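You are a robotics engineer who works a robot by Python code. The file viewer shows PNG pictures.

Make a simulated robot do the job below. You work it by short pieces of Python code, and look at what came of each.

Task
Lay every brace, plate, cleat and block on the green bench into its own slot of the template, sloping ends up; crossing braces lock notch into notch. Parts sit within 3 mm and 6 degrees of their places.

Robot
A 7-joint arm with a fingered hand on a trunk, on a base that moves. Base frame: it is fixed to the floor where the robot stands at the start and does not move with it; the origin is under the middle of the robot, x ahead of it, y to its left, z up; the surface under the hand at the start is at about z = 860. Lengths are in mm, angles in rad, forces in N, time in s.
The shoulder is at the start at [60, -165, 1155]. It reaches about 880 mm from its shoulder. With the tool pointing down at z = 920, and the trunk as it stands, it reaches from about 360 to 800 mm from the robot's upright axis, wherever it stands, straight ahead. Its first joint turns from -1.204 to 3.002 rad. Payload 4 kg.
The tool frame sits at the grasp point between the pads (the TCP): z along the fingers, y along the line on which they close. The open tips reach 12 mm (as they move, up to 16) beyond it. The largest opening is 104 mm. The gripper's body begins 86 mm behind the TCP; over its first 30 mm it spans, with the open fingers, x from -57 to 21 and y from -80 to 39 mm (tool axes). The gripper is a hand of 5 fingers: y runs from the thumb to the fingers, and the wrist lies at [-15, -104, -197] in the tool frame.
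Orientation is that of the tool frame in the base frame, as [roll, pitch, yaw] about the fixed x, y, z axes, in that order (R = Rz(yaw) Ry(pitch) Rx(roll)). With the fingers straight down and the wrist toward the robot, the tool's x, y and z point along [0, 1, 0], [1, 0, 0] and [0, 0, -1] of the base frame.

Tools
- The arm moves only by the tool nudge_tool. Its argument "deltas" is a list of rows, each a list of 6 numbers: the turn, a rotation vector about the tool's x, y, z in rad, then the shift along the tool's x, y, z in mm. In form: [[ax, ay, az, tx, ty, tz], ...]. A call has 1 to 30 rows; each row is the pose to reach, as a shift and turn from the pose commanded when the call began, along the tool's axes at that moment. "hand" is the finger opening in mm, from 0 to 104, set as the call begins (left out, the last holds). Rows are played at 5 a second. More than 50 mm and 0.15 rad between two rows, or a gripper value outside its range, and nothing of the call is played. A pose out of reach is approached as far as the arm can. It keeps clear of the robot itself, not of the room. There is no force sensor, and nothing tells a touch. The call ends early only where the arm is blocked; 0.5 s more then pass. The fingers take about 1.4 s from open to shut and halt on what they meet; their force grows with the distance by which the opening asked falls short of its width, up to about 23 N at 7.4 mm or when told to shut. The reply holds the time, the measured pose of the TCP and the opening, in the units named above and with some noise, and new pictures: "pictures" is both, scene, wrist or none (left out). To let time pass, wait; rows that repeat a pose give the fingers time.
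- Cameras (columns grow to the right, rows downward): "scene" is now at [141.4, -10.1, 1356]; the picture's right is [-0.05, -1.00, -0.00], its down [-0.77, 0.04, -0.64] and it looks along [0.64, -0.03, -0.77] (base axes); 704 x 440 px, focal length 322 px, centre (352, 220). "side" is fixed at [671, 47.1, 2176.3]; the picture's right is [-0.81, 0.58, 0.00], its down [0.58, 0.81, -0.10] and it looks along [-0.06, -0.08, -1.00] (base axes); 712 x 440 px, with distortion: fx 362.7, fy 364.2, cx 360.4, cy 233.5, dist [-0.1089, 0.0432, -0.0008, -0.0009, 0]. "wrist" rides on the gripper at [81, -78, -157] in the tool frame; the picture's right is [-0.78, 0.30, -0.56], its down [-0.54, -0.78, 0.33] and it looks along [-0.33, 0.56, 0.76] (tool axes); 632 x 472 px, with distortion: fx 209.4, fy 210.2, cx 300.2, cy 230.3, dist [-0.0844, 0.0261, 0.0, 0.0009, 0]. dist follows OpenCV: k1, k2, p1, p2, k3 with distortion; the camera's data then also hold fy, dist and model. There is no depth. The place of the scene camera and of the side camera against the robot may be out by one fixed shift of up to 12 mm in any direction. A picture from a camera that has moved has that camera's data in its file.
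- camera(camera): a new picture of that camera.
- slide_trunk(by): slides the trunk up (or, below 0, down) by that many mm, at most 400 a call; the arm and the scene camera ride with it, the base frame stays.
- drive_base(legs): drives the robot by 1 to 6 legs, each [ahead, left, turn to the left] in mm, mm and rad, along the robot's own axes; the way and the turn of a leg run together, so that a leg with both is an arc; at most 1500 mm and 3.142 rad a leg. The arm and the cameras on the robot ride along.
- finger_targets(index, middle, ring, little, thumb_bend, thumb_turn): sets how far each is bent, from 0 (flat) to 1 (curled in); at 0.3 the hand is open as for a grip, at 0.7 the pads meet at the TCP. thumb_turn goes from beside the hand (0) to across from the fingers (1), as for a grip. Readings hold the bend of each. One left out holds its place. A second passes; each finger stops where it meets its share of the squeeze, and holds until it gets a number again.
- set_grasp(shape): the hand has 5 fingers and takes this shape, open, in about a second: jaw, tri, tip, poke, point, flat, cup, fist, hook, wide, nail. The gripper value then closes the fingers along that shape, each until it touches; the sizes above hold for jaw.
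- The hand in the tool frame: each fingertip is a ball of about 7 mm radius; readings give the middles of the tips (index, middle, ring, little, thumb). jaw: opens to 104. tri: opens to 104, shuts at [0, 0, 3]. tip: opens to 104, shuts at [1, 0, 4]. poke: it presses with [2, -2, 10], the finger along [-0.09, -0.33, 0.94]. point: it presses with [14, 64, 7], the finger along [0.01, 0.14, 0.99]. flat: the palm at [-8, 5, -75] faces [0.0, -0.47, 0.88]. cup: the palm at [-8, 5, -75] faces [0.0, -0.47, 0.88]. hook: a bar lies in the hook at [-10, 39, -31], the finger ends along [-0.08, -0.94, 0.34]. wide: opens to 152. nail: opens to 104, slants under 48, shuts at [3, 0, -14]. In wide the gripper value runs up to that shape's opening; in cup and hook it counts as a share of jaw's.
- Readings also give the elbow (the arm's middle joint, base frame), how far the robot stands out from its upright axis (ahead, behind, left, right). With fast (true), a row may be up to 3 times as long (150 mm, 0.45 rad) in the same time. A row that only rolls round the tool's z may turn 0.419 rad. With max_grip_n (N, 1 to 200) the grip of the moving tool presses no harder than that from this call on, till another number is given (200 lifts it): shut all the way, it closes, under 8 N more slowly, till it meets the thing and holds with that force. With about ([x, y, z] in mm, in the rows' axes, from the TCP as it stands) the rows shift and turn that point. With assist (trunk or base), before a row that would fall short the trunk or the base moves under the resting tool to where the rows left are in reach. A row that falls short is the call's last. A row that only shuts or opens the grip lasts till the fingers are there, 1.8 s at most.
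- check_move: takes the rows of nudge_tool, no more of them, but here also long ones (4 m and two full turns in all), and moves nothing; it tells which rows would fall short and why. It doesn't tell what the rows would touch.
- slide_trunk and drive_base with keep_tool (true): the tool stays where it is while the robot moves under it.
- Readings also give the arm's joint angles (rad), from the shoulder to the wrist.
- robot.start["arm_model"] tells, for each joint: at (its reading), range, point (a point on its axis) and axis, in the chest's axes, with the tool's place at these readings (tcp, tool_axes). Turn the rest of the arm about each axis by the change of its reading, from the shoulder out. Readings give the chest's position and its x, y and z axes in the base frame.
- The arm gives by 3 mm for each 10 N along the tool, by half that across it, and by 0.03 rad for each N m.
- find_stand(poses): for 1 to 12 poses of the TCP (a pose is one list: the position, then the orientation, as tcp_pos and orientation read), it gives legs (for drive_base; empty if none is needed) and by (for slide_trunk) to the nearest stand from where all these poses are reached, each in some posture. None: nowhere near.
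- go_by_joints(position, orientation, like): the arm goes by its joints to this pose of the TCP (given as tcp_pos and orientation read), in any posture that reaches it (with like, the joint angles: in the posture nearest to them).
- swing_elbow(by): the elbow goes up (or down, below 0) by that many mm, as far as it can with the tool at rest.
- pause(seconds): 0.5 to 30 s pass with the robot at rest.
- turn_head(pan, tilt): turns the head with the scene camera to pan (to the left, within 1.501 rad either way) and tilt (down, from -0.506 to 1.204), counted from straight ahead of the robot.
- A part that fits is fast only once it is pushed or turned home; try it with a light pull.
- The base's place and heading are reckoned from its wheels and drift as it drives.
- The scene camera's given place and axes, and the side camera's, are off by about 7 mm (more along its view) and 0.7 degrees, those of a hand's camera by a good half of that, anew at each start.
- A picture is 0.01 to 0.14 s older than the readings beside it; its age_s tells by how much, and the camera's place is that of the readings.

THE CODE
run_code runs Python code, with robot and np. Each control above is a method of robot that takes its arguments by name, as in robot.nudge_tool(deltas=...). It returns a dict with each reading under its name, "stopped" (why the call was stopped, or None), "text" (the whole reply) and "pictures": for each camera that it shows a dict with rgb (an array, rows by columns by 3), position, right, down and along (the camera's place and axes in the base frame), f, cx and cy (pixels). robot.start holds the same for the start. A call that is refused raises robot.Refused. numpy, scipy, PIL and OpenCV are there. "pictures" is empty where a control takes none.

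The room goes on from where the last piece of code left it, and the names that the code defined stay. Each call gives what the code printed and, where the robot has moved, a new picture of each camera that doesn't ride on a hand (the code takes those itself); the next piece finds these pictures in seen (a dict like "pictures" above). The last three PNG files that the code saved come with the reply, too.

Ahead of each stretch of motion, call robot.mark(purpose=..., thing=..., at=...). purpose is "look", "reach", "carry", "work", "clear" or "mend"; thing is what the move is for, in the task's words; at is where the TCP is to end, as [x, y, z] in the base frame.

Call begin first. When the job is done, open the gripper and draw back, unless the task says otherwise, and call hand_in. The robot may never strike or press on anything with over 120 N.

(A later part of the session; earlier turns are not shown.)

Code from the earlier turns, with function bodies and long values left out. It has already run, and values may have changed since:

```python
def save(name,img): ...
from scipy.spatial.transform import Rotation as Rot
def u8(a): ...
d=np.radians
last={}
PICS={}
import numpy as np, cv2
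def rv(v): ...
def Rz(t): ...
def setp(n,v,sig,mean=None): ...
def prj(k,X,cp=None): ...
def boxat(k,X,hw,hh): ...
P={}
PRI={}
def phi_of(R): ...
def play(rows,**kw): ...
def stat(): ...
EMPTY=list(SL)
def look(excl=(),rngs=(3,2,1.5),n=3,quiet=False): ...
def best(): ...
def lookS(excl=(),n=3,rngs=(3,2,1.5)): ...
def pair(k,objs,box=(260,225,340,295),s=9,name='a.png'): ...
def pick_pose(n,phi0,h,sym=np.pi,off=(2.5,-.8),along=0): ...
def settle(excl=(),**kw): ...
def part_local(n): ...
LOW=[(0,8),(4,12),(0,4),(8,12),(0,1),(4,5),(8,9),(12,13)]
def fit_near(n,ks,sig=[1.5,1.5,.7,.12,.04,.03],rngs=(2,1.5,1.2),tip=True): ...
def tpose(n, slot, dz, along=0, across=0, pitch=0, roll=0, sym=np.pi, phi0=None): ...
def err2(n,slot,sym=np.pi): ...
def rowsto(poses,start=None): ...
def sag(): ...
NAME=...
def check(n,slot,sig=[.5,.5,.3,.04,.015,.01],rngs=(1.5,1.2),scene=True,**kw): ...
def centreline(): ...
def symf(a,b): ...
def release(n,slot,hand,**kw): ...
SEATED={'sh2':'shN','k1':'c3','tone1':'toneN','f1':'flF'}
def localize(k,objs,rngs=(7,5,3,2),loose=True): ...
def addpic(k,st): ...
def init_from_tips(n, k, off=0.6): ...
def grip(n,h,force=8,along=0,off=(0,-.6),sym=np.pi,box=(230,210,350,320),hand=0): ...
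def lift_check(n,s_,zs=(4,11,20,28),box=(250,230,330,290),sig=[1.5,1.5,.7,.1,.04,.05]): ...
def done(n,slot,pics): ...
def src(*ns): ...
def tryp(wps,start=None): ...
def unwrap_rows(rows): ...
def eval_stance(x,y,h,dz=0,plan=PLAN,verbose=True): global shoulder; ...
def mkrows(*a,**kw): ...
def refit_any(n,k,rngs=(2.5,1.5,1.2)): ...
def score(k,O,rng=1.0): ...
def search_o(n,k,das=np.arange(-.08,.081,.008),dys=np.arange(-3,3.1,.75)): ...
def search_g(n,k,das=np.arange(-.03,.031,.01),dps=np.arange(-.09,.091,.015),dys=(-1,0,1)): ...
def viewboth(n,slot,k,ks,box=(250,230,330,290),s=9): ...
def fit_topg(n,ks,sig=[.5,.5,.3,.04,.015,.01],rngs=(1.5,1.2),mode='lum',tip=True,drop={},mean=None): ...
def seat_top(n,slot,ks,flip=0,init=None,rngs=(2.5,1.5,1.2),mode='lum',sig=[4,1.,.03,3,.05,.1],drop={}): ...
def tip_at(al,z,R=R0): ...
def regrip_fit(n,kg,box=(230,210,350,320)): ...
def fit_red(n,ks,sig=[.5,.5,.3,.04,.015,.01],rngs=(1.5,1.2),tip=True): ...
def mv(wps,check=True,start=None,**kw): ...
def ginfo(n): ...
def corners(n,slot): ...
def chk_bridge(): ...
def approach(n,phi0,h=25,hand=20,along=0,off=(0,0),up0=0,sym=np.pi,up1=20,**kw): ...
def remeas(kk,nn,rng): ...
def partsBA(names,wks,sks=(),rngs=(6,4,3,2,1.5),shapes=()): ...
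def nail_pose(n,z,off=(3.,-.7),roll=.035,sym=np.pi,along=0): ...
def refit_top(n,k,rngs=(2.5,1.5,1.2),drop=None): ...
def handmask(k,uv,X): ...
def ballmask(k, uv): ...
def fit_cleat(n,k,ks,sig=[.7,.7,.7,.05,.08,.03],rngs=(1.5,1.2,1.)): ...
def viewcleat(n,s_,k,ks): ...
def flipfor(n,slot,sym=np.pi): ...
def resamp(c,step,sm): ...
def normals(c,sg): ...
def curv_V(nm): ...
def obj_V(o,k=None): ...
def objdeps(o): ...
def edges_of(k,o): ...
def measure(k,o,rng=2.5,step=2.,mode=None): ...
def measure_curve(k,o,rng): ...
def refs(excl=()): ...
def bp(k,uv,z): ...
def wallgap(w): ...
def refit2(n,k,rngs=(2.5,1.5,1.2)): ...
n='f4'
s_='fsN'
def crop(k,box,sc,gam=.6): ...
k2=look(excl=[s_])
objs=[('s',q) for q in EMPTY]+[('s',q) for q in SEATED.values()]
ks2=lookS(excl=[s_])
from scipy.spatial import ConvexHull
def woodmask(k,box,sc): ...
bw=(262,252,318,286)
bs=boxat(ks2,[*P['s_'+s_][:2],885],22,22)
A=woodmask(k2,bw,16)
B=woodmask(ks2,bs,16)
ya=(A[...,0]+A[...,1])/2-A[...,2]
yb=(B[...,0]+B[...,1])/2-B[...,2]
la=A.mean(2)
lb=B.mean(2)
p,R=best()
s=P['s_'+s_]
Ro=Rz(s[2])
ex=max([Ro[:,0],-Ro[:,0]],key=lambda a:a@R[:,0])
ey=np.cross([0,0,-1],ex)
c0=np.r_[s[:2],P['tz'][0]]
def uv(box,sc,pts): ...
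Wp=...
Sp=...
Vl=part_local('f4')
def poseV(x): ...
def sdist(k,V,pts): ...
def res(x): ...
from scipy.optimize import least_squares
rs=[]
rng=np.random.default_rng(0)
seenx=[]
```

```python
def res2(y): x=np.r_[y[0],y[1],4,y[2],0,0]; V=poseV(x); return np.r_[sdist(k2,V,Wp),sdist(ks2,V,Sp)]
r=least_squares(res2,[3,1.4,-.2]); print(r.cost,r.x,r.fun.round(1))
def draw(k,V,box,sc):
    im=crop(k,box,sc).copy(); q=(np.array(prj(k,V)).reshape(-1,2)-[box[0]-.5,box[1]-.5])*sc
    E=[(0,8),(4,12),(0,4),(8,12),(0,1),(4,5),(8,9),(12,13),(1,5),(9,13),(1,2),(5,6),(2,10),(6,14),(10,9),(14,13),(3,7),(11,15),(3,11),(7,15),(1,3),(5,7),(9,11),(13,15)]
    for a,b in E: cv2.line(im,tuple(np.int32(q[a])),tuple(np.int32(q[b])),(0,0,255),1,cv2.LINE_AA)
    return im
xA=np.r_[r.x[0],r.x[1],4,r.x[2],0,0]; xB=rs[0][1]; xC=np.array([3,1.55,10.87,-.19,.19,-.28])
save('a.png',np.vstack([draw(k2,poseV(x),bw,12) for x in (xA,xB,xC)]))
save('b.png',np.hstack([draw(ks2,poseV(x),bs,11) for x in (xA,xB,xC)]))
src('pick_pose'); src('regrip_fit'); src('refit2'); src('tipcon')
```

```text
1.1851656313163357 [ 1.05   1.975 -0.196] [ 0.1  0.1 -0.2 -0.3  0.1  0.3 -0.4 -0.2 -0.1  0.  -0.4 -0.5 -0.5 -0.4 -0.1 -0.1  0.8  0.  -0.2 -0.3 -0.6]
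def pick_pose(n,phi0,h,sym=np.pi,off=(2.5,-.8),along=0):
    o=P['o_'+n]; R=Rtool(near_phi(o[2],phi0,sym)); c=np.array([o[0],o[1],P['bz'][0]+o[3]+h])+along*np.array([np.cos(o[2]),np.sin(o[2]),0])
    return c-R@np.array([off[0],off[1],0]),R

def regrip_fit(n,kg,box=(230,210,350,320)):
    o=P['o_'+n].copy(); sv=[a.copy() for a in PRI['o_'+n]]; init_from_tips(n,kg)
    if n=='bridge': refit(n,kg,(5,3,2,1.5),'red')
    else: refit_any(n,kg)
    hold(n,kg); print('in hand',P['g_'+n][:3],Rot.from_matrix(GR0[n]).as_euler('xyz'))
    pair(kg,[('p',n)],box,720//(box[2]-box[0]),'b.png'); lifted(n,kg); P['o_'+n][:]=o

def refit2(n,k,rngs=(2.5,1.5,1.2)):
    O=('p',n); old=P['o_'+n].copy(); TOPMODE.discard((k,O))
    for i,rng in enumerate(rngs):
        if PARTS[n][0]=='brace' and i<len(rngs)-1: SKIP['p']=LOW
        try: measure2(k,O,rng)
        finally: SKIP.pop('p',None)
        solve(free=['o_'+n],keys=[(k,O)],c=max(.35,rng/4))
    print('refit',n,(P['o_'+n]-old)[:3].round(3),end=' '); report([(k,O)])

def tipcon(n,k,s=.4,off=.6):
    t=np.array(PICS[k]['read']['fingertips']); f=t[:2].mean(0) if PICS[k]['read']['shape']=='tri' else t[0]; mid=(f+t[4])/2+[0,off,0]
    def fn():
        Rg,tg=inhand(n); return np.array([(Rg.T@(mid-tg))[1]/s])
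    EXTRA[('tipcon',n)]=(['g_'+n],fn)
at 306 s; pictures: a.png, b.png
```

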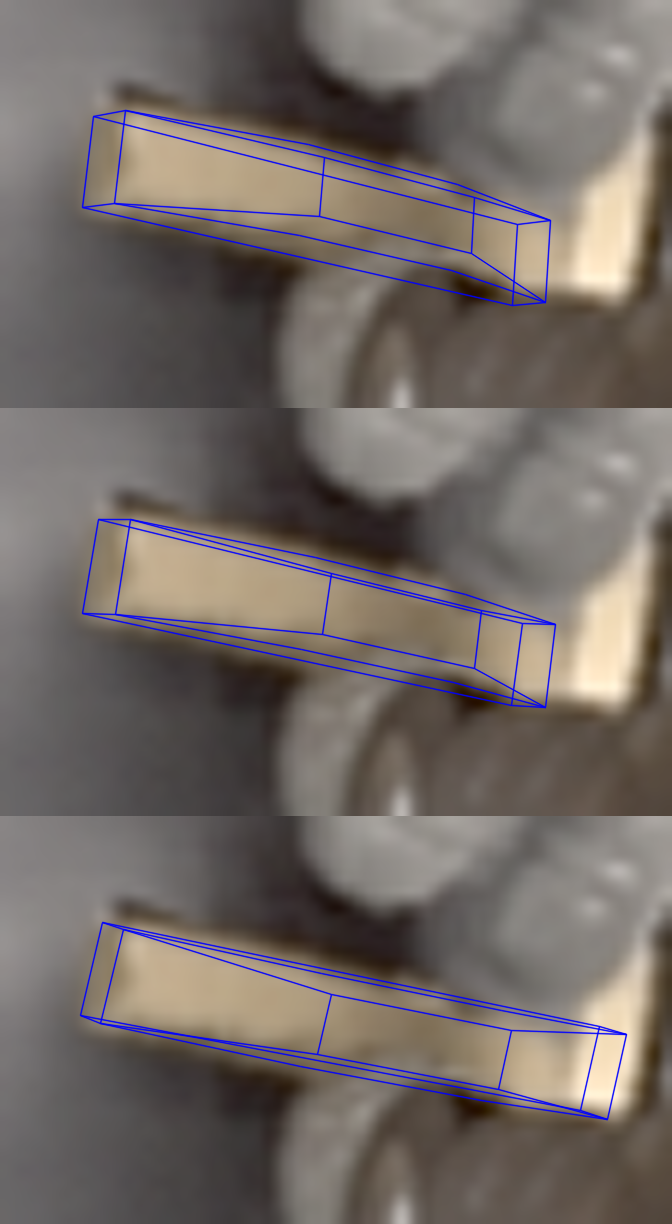

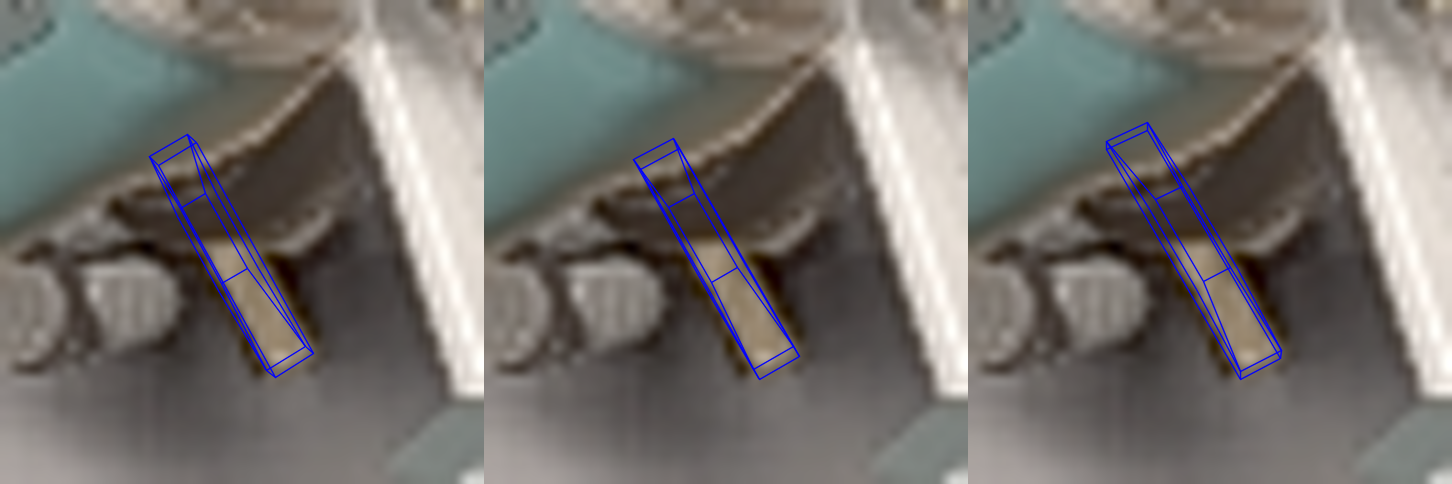

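```python
V=poseV(xA); cen=V[[0,4,8,12]].mean(0); dv=V[8]-V[0]; ang=np.arctan2(dv[1],dv[0]); print(cen,ang,np.degrees(ang))
setp('o_f4',[cen[0],cen[1],ang,cen[2]-P['bz'][0],0,0],[2,2,.06,.01,.001,.001]); print(PRI['o_f4'],PRI['o_tone2'])
print({a:b for a,b in last.items() if a not in('pictures','text')})
pe,Re=pick_pose('f4',d(148),17,off=(.3,-.5)); print(pe,np.degrees(phi_of(Re)),best()[0])
robot.mark(purpose='mend',thing=NAME[n],at=list(pe-[0,0,4]))
p,R=best(); Rm=R@rv(.45*Rot.from_matrix(R.T@Re).as_rotvec())
play(rowsto([(p+[0,0,1],R),(p+[0,0,3],R)]+[(p+(pe-p)*t+[0,0,3*(1-t)+2*np.sin(np.pi*t)],R@rv(t*Rot.from_matrix(R.T@Re).as_rotvec())) for t in (.15,.4,.68,.9,1)]),hand=18); stat()
k=settle(excl=[s_]); refit2(n,k); ks=lookS(excl=[s_])
pair(k,[('p',n),('s',s_)],(250,225,330,295),9); pair(ks,[('p',n),('s',s_)],boxat(ks,[*P['s_'+s_][:2],885],22,22),12,'c.png')
```

```text
[475.657 456.459 883.597] -2.124673384174778 -121.73481775699253
(array([475.657, 456.459,  -2.125,  23.51 ,   0.   ,   0.   ]), array([2.   , 2.   , 0.06 , 0.01 , 0.001, 0.001])) (array([ 957.   , -264.5  ,    0.011,    0.   ,    0.   ,    0.   ]), array([15. , 15. ,  0.2,  0. ,  0. ,  0. ]))
{'stopped': None, 'time': 306.2, 'tcp_pos': [473.6, 458.8, 901.2], 'orientation': [-3.136, 0.198, -2.453], 'opening': 9.2, 'shape': 'tri', 'bend': [0.65, 0.66, 0.95, 0.97, 0.66, 1.0], 'fingertips': [[8.9, 12.3, 3.4], [-8.3, 11.5, 3.3], [-24.7, -7.5, -55.7], [-35.9, -8.0, -63.1], [0.2, -12.5, 2.8]], 'joint angles': [1.22, 0.202, -1.728, 1.859, 0.979, -0.817, -0.009], 'elbow': [700.3, 99.5, 1143.2], 'trunk travel left (down, up)': [-755.0, 155.0], 'robot x, y, heading': [266.5, 101.3, 0.522], 'stands out': [445.0, 240.0, 261.0, 273.0], 'chest position': [268.5, 99.7, 1259.0], 'chest axes': [[0.8655, 0.5009, -0.0025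], [-0.5009, 0.8655, 0.0008], [0.0026, 0.0005, 1.0]], 'head pan, tilt': [-0.122, 1.079]}
[475.389 456.977 900.597] 148.26518224300747 [474.635 457.379 900.074]
t 308.0 tcp [474.4 460.1 903.4] phi 148.50 zaxis [-0.004  0.001] open 15.9 q [ 1.26  0.13 -1.7   1.6   1.68 -0.9  -0.74] elbow [693.4, 126.8, 1157.2]
  tips [[9.0, 16.4, 3.6], [-8.5, 16.3, 2.9], [-24.8, -6.9, -54.9], [-35.9, -8.3, -62.3], [-0.8, -16.6, 2.5]]
W117 corr [-1.43 -4.57 -0.93] [-1.3  1.   1. ] sd [0.04 0.03 0.08] W117/s n678 0.12
refit f4 [-0.32  -0.242 -0.011] W117/p n59 0.23
at 309 s; pictures: scene, side, a.png, c.png
```

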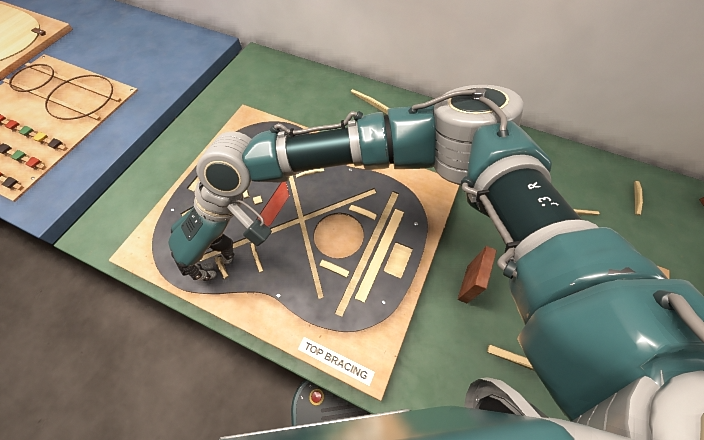

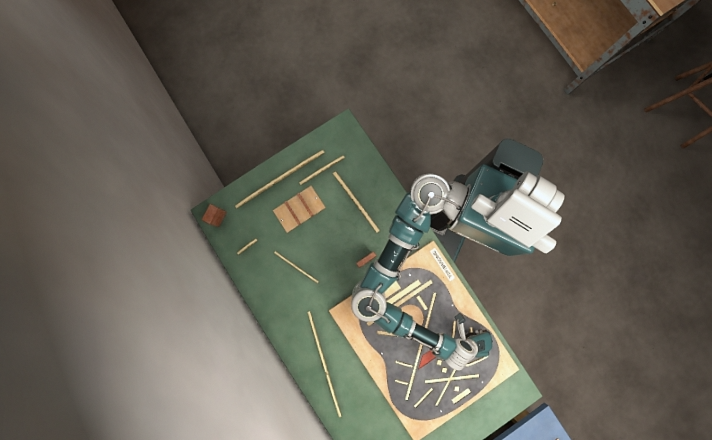

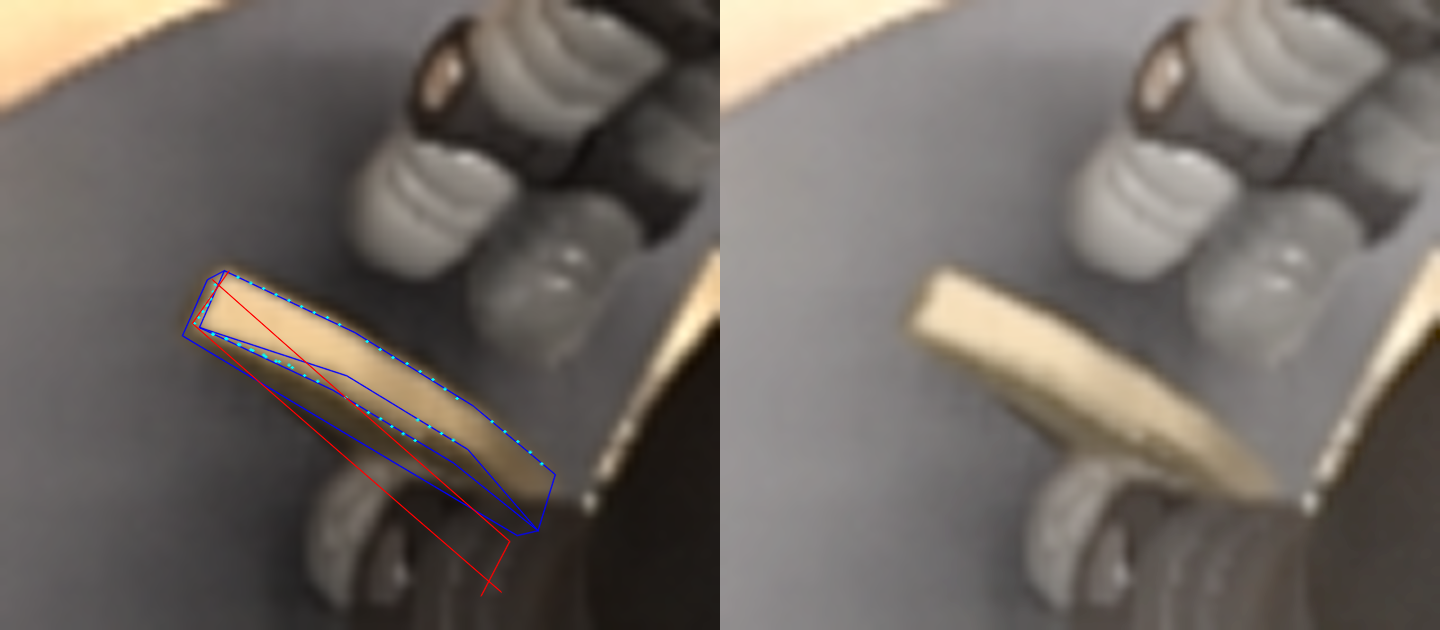

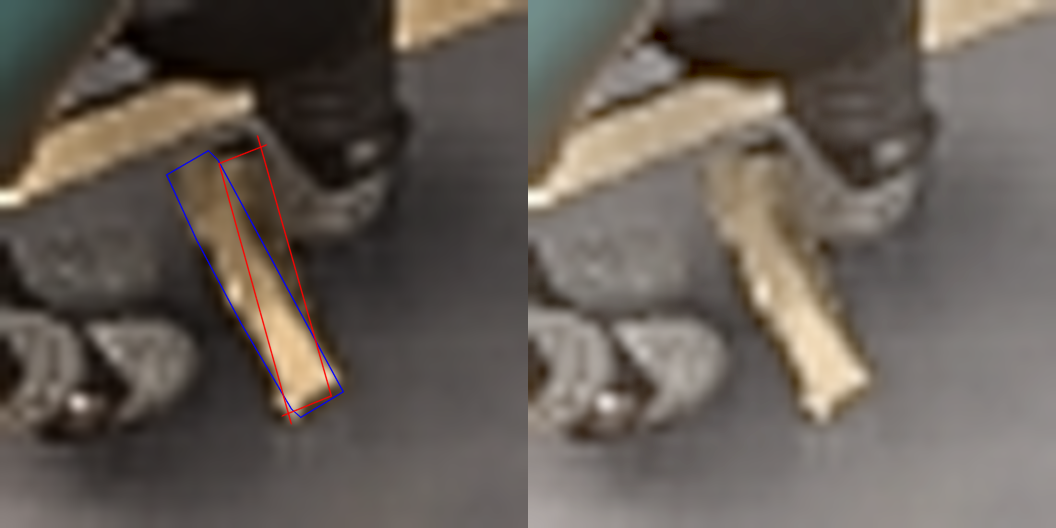

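```python
pe,Re=pick_pose(n,d(148),13.8,off=(0,-.4))
print(pe-best()[0])
mv([(pe+[0,0,3],Re),(pe,Re)],vmax=4,rad=0); s0=sag()
play([[0,0,0,0,0,0]],hand=0,max_grip_n=5); stat(); print('sag',s0.round(1),sag().round(1))
kg=look(excl=[s_]); regrip_fit(n,kg,(250,225,330,295))
```

```text
[-0.323  0.471 -3.922]
2 rows
t 310.0 tcp [474.3 460.6 899.1] phi 147.29 zaxis [0.001 0.004] open 0.0 q [ 1.25  0.13 -1.7   1.6   1.66 -0.88 -0.71] elbow [693.3, 124.9, 1153.1]
  tips [[8.3, 8.3, 5.1], [-7.6, 9.3, 3.7], [-24.8, -6.9, -54.9], [-35.9, -8.3, -62.3], [-0.6, -11.4, 4.6]]
sag [ 0.7 -0.2  2.6] [-0.4  0.9  1.7]
W118 corr [-0.81 -5.05 -0.39] [-1.7 -0.6  0.7] sd [0.04 0.03 0.09] W118/s n607 0.11
refit f4 [-1.573  0.993 -0.053] W118/p n47 0.23
in hand [ 0.73   1.098 14.815] [-3.141  0.003 -0.01 ]
at 310 s; pictures: scene, side, b.png
```

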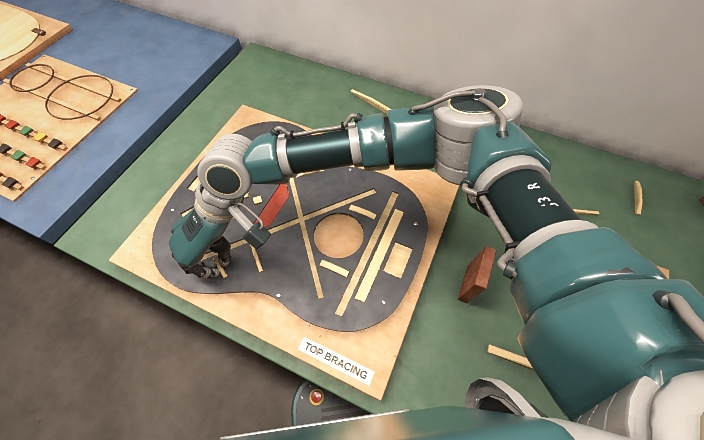

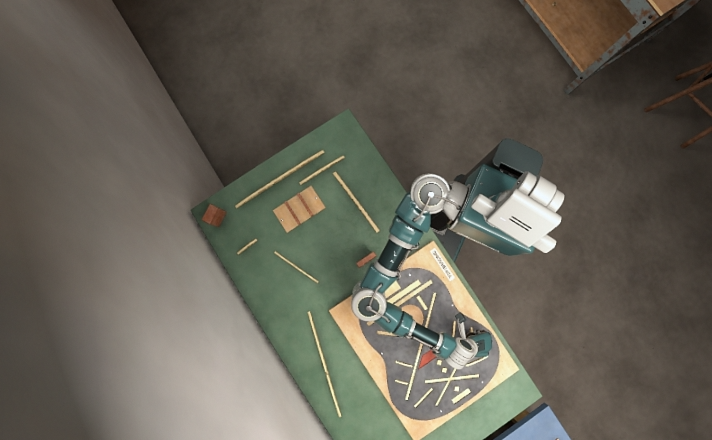

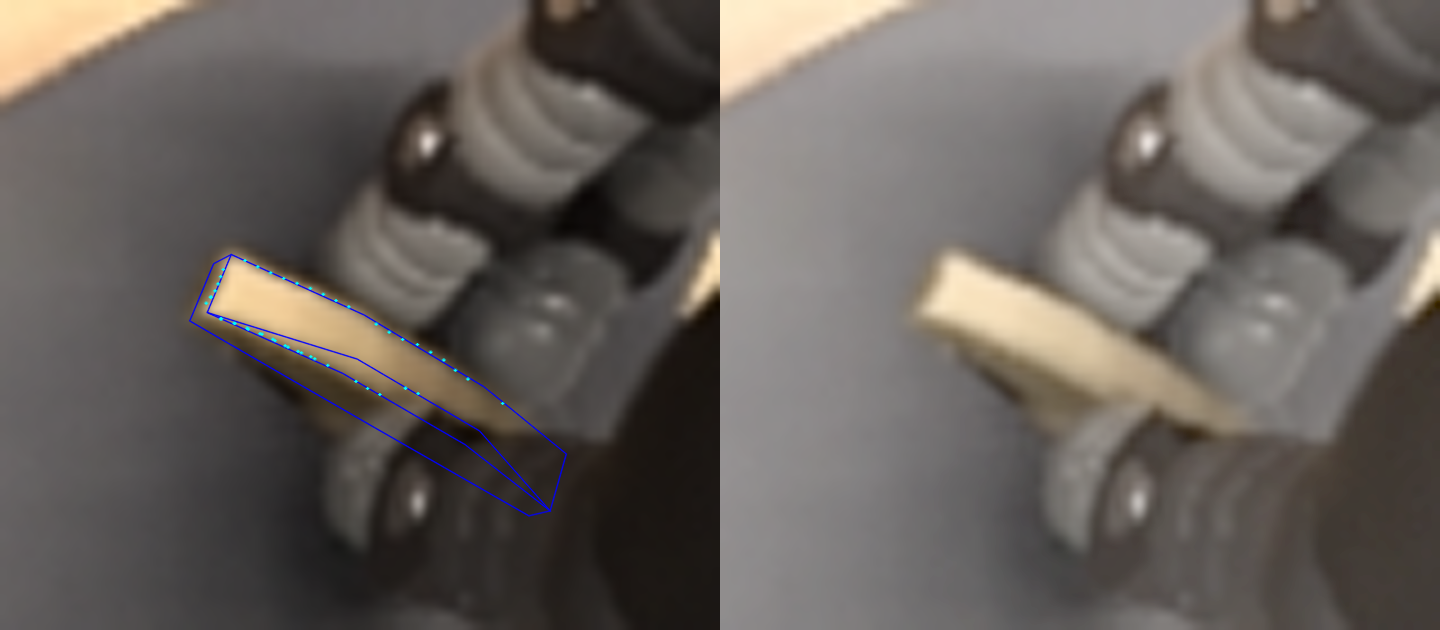

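```python
PIT=.17; ROL=.02
robot.mark(purpose='mend',thing=NAME[n],at=[*P['s_'+s_][:2],900])
p,R=best(); pe,Re=tpose(n,s_,4+3+23*PIT,-.5,0,PIT,ROL); w=Rot.from_matrix(R.T@Re).as_rotvec(); print(pe-p,w)
play(rowsto([(p+[0,0,3],R),(p+[0,0,6],R@rv(.1*w))]+[(np.r_[(p+(pe-p)*t)[:2],max(pe[2],p[2]+6)*(1-t)+pe[2]*t+1.5*np.sin(np.pi*t)],R@rv(t*w)) for t in (.45,.8,1)])); stat()
k,ks,e=check(n,s_,sig=[1.5,1.5,.7,.06,.04,.05],rngs=(2.5,1.5,1.2),box=(250,225,330,295)); print(sag())
```

```text
[ 2.019 -2.623  6.83 ] [ 0.035 -0.168  0.192]
t 311.5 tcp [477.7 456.9 904.3] phi 136.18 zaxis [0.137 0.111] open 0.0 q [ 1.31  0.19 -1.78  1.82  1.19 -0.74 -0.2 ] elbow [705.9, 110.5, 1167.9]
  tips [[9.1, 7.3, 6.0], [-8.5, 7.8, 4.7], [-25.5, -6.4, -63.6], [-36.1, -6.3, -68.7], [-1.7, -9.4, 3.4]]
W119 corr [-1.4  -3.86 -0.76] [ 0.6 -0.6  0.5] sd [0.12 0.23 0.19] W119/s n509 0.18
in hand [ 0.43  0.12 14.23] rot [-37.  22. -29.] sd [0.45 0.44 0.59] [41. 31. 17.] W119/g n51 0.40; S83/g n29 0.82
ERR along -0.04 across -0.84 (ends +-1.30/--0.37) h 9.75 (ends 6.22/13.27) yaw -19.9 pitch 151 roll -10
[ 0.909 -0.242 -0.073]
at 312 s; pictures: scene, side, a.png, c.png
```

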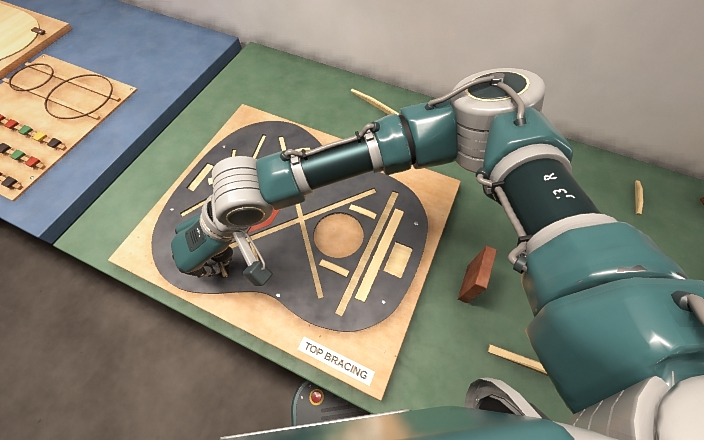

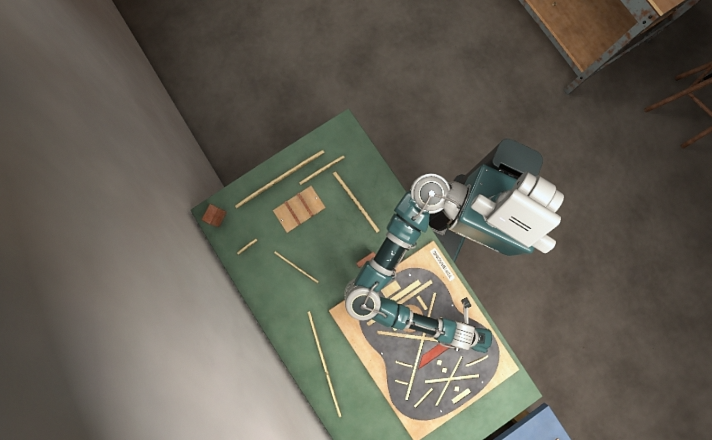

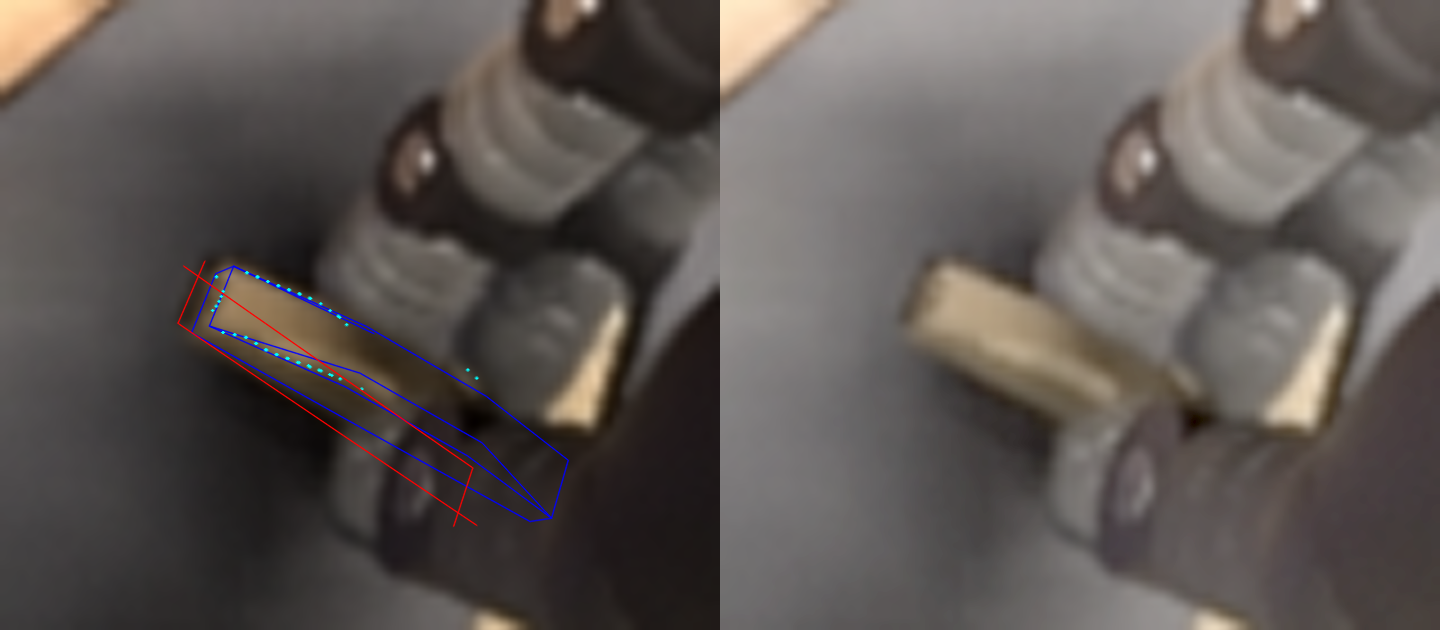

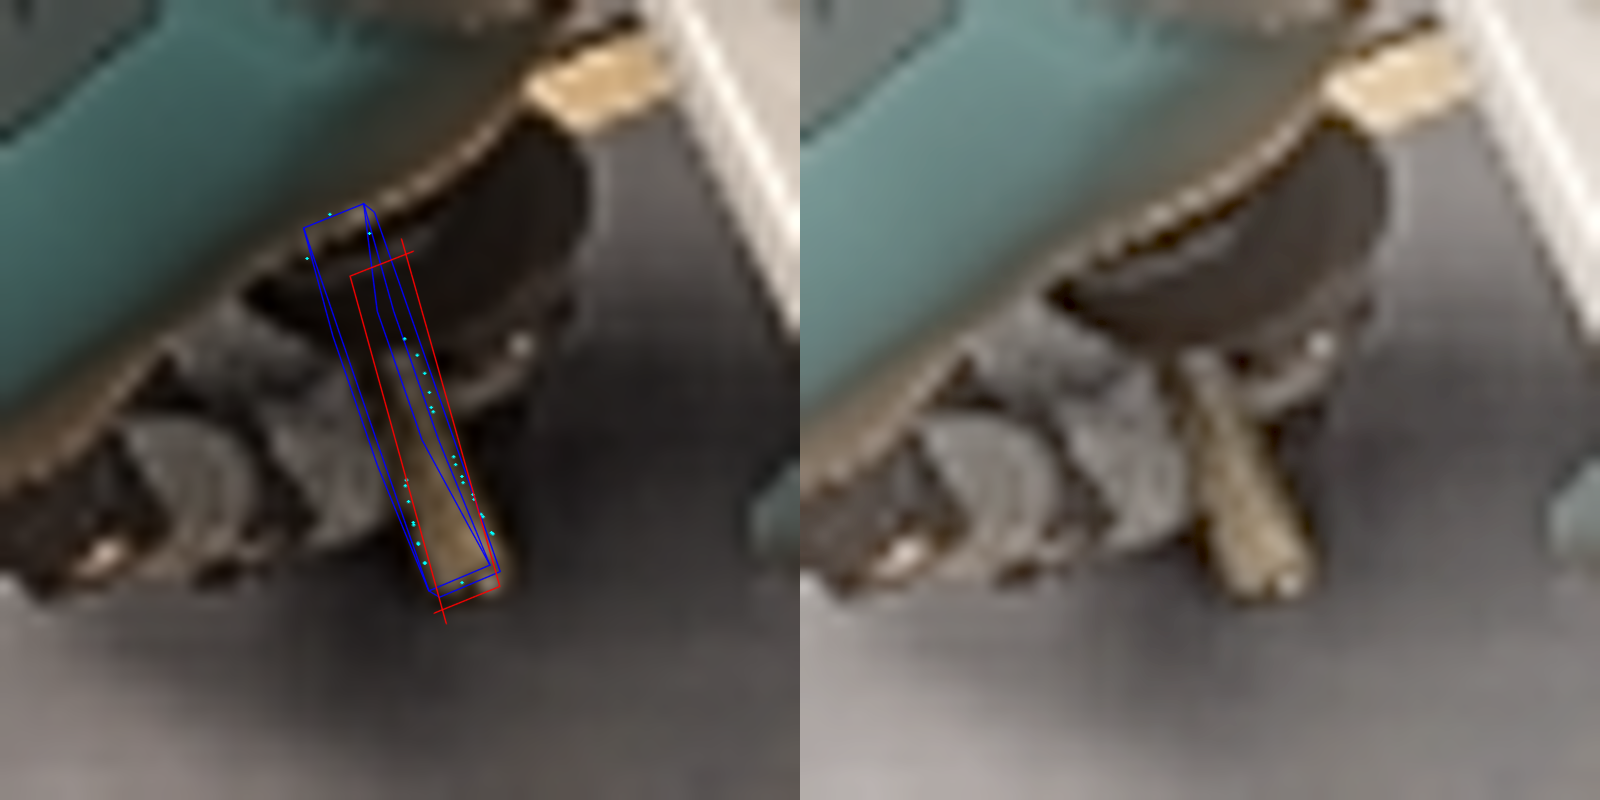

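```python
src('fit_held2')
kk=[look(excl=[s_]) for _ in range(2)]; kss=[lookS(excl=[s_]) for _ in range(2)]
print([PICS[q]['read']['fingertips'] for q in kk])
g0=P['g_f4'].copy(); pri0=[a.copy() for a in PRI['g_f4']]
def avgcrop(ks_,box,sc,gam=.6):
    a=np.mean([PICS[q]['rgb'][box[1]:box[3],box[0]:box[2]].astype(float) for q in ks_],0)
    a=cv2.resize(a,None,fx=sc,fy=sc,interpolation=cv2.INTER_CUBIC); return u8(255*np.clip(a/200,0,1)**gam)
save('a.png',np.vstack([avgcrop([k]+kk,(262,245,325,285),18),avgcrop([kg],(262,245,325,285),18)]))
for r0 in (-.4,-.2,0,.2,.4):
    P['g_f4'][:]=g0; P['g_f4'][3]=r0
    fit_near(n,[k]+kk+[ks]+kss,sig=[1.5,1.5,1.5,.3,.08,.05],rngs=(2,1.5,1.2),tip=False); err2(n,s_)
P['g_f4'][:]=g0
```

```text
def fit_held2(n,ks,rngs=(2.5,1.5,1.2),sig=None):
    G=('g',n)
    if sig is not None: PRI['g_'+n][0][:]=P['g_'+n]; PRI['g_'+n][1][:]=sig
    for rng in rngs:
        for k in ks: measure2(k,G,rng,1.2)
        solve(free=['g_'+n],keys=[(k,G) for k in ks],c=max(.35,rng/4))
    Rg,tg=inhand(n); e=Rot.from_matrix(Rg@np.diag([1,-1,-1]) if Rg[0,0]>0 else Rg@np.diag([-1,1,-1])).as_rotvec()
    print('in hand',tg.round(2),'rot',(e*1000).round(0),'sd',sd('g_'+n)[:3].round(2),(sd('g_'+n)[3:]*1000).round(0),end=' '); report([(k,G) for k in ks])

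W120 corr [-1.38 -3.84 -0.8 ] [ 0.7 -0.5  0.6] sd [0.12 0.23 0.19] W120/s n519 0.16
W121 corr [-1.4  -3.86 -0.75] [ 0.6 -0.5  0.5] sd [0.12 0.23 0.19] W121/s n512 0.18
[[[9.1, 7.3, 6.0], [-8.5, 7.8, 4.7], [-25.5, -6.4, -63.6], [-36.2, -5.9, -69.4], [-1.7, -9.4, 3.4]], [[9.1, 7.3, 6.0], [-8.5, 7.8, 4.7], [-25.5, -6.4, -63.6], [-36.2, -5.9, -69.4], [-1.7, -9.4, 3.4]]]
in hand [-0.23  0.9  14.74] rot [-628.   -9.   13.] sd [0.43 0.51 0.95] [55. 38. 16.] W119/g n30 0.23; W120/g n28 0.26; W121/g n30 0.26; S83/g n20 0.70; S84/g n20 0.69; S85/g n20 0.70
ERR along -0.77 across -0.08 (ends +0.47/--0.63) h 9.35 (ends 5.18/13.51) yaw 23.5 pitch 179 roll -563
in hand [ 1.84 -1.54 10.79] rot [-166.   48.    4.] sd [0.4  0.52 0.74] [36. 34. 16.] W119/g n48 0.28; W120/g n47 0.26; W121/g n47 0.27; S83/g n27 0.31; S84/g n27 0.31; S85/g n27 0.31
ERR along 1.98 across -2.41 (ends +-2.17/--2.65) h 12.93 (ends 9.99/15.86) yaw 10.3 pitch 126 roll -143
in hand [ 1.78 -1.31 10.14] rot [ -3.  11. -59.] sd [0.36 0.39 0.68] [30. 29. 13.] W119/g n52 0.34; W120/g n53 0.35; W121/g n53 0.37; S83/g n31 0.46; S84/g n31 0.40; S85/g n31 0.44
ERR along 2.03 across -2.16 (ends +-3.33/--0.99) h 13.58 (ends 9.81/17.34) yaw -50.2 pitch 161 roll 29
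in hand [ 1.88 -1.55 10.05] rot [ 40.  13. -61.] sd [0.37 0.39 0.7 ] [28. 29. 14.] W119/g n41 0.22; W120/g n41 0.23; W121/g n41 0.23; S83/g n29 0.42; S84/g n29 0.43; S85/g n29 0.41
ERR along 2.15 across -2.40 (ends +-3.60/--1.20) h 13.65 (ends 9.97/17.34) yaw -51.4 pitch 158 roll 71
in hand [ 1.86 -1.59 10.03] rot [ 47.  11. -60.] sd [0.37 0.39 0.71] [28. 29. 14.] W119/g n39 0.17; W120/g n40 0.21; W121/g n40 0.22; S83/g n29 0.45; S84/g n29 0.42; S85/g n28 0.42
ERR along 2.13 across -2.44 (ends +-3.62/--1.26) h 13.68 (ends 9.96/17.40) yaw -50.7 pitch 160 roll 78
at 312 s; pictures: a.png
```

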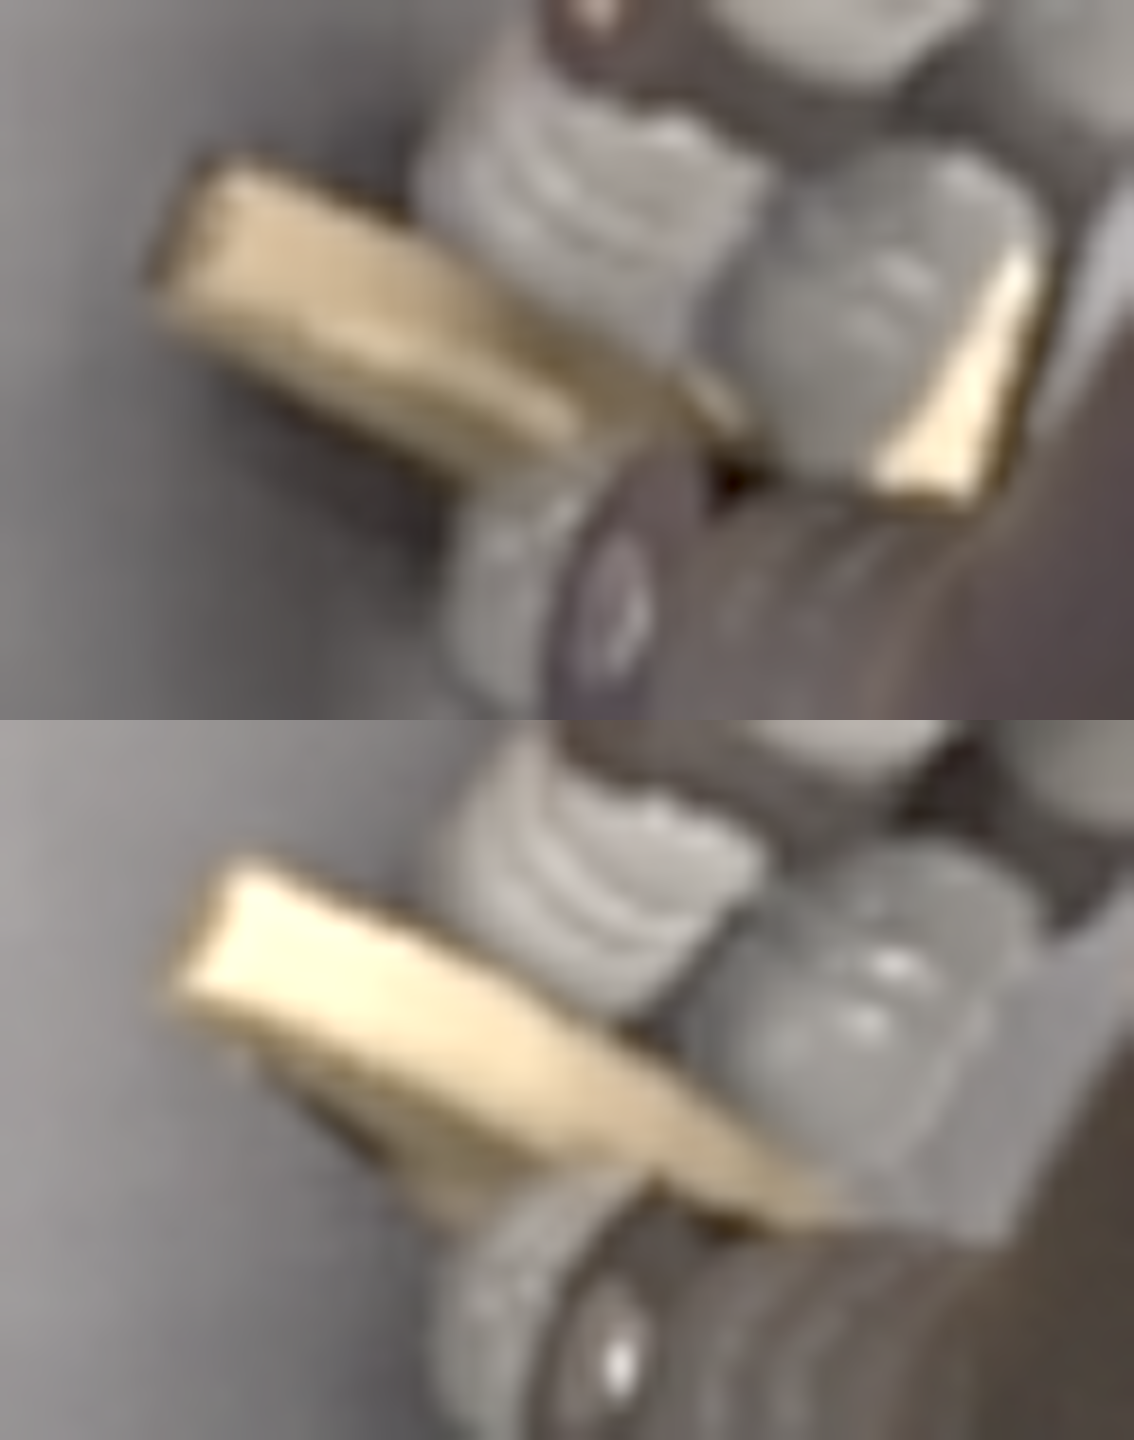

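```python
P['g_f4'][:]=[.7,0,14.7,0,0,0]
fit_near(n,[k]+kk,sig=[1.5,1.5,.25,.03,.02,.04],rngs=(2,1.5,1.2),tip=False); e=err2(n,s_)
play(rowsto([tpose(n,s_,8.8,-.3,0.1,PIT,ROL),tpose(n,s_,8.2,-.3,0.1,PIT,ROL)])); stat()
def check2(n,slot,sig=[.7,.7,.15,.02,.01,.03],m=2,**kw):
    k=settle(excl=[slot]); kk=[k]+[look(excl=[slot]) for _ in range(m-1)]; ks=lookS(excl=[slot]); fit_near(n,kk,rngs=(1.5,1.2),sig=sig,tip=False); e=err2(n,slot); viewboth(n,slot,k,ks,**kw); print('sag',sag().round(1)); return k,ks,e
k,ks,e=check2(n,s_,box=(250,225,330,295))
```

```text
in hand [ 0.04  1.07 14.68] rot [  0.  -3. -63.] sd [0.29 0.24 0.25] [21. 19. 11.] W119/g n47 0.11; W120/g n47 0.11; W121/g n47 0.12
ERR along -0.50 across 0.10 (ends +-1.17/-1.37) h 9.35 (ends 5.27/13.43) yaw -54.5 pitch 175 roll 33
t 312.8 tcp [476.2 457.2 903. ] phi 133.26 zaxis [0.125 0.111] open 0.0 q [ 1.29  0.2  -1.78  1.83  1.14 -0.75 -0.12] elbow [703.5, 107.0, 1164.6]
  tips [[9.1, 7.3, 6.0], [-8.5, 7.8, 4.7], [-25.5, -6.4, -63.6], [-36.2, -5.9, -69.4], [-1.7, -9.4, 3.4]]
W122 corr [-2.37 -3.14 -0.71] [-0.1  1.1  0.5] sd [0.13 0.24 0.2 ] W122/s n514 0.17
W123 corr [-2.35 -3.13 -0.73] [-0.   1.1  0.5] sd [0.13 0.24 0.2 ] W123/s n515 0.16
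in hand [ 0.07  0.87 14.7 ] rot [  8.  -4. -52.] sd [0.19 0.27 0.15] [18. 10. 14.] W122/g n39 0.19; W123/g n39 0.24
ERR along -1.19 across 0.71 (ends +0.98/-0.44) h 7.85 (ends 3.90/11.80) yaw 11.6 pitch 169 roll 25
sag [-0.7  0.1 -0.6]
at 313 s; pictures: scene, side, a.png, c.png
```

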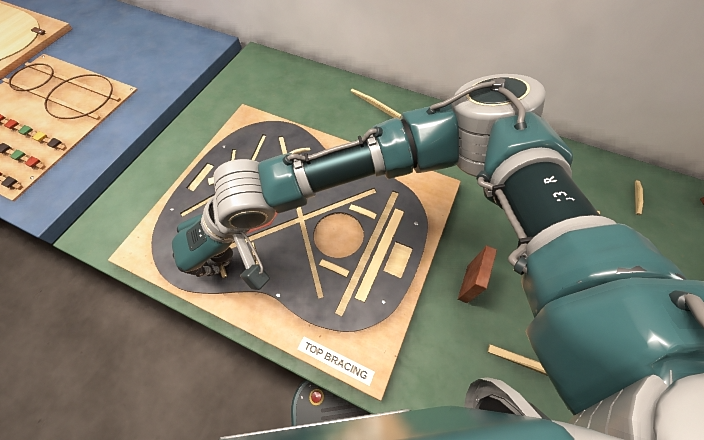

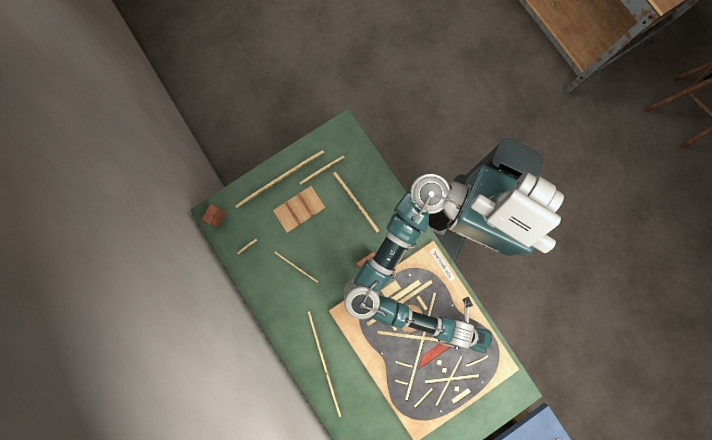

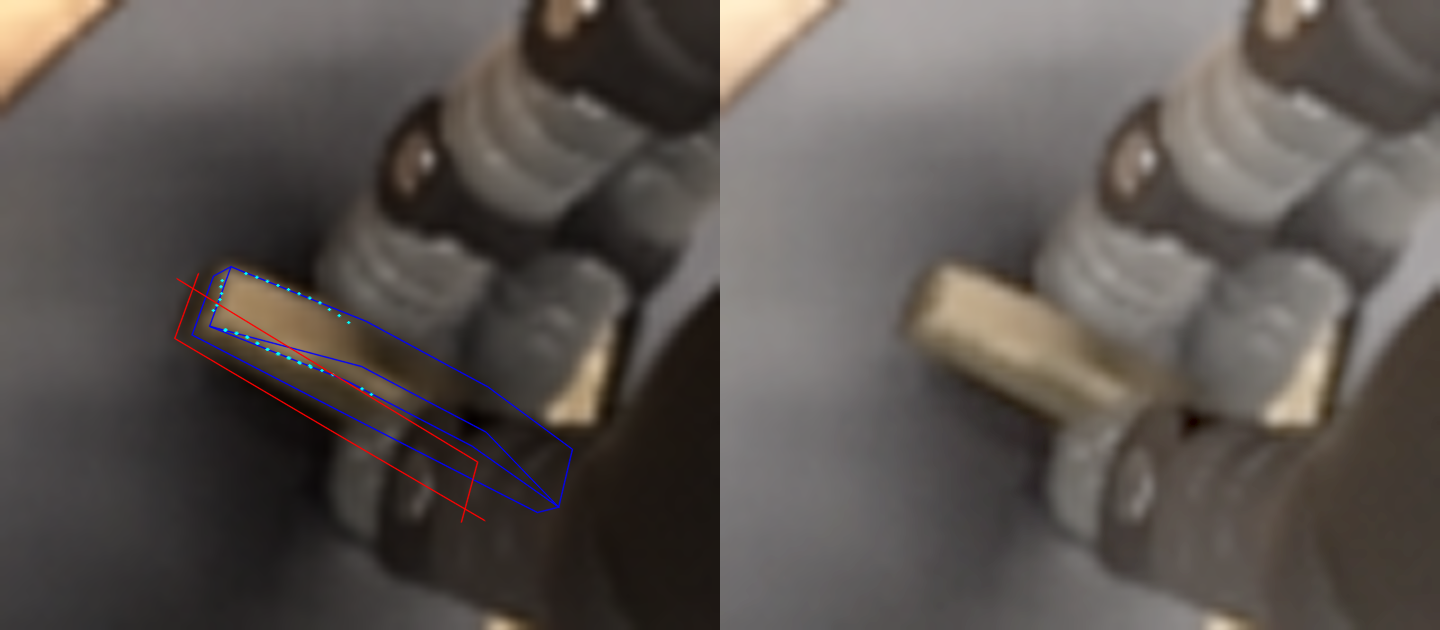

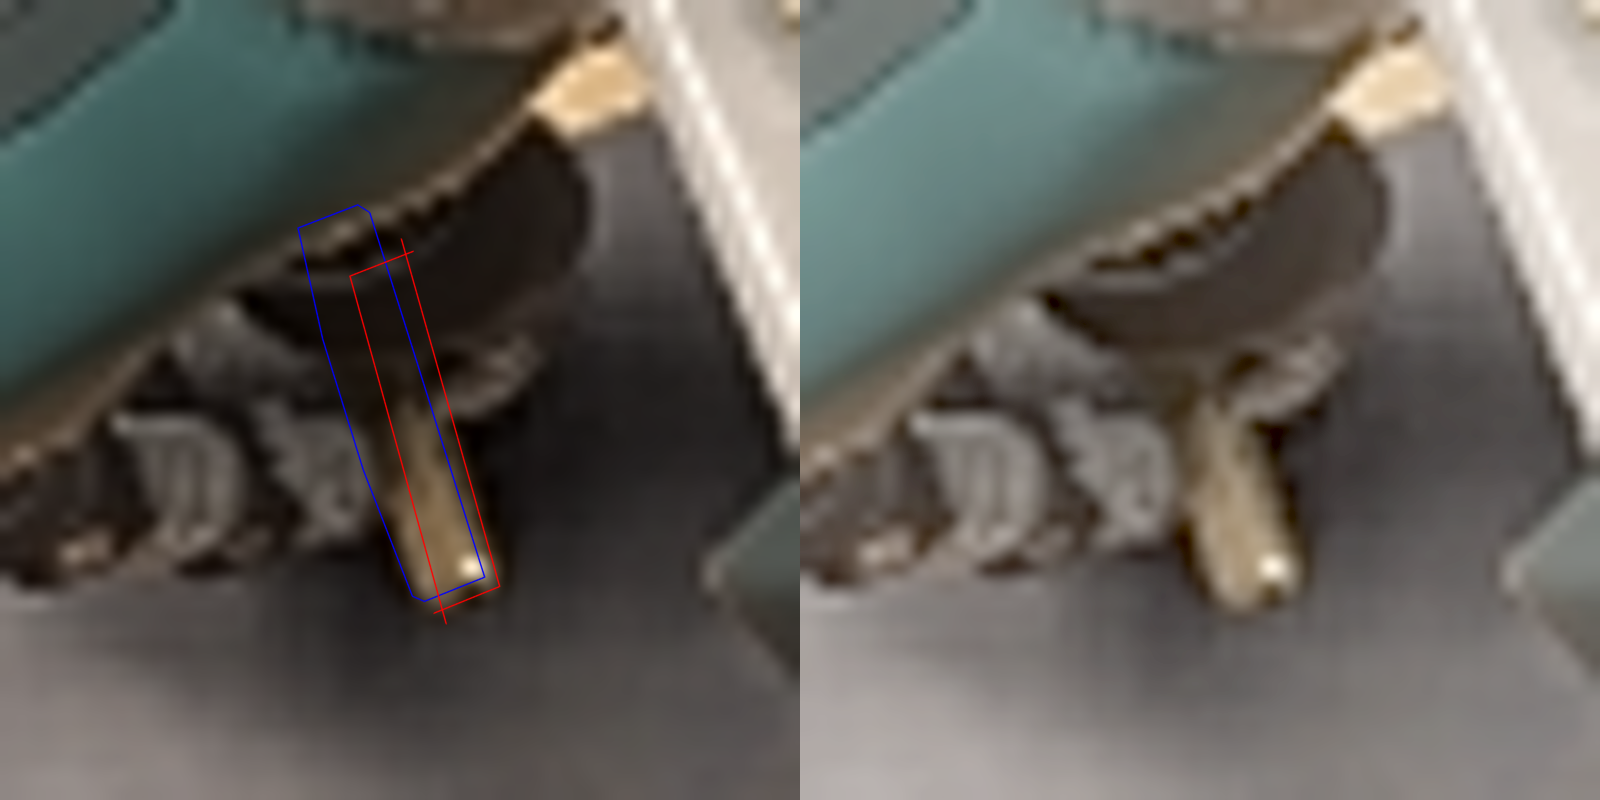

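```python
g1=P['g_f4'].copy()
p,R=best(); t1=tpose(n,s_,8.1,-.6,-.1,PIT,ROL); t2=tpose(n,s_,6.2,-.4,-.1,PIT,ROL)
play(rowsto([t1,t1,((t1[0]+t2[0])/2,t2[1]),t2])); stat()
k,ks,e=check2(n,s_,box=(250,225,330,295)); print(P['g_f4']-g1)
```

```text
t 314.5 tcp [477.2 455.8 901.7] phi 133.80 zaxis [0.126 0.11 ] open 0.0 q [ 1.29  0.2  -1.78  1.83  1.15 -0.74 -0.14] elbow [705.2, 103.1, 1163.3]
  tips [[9.1, 7.3, 6.0], [-8.5, 7.8, 4.7], [-25.1, -5.0, -64.9], [-36.2, -5.9, -69.4], [-1.7, -9.4, 3.4]]
W124 corr [-1.17 -2.87 -2.12] [-1.3  0.1  1. ] sd [0.12 0.24 0.2 ] W124/s n498 0.17
W125 corr [-1.15 -2.83 -2.16] [-1.3  0.1  1. ] sd [0.12 0.24 0.19] W125/s n509 0.16
in hand [ 0.07  0.96 14.7 ] rot [ 17.  -4. -50.] sd [0.18 0.27 0.15] [18. 10. 14.] W124/g n38 0.27; W125/g n38 0.26
ERR along 0.47 across -0.52 (ends +-0.40/--0.63) h 6.75 (ends 2.83/10.67) yaw 4.8 pitch 168 roll 31
sag [ 0.5 -0.4  0.1]
[-0.001  0.096  0.005  0.009 -0.     0.002]
at 315 s; pictures: scene, side, a.png, c.png
```

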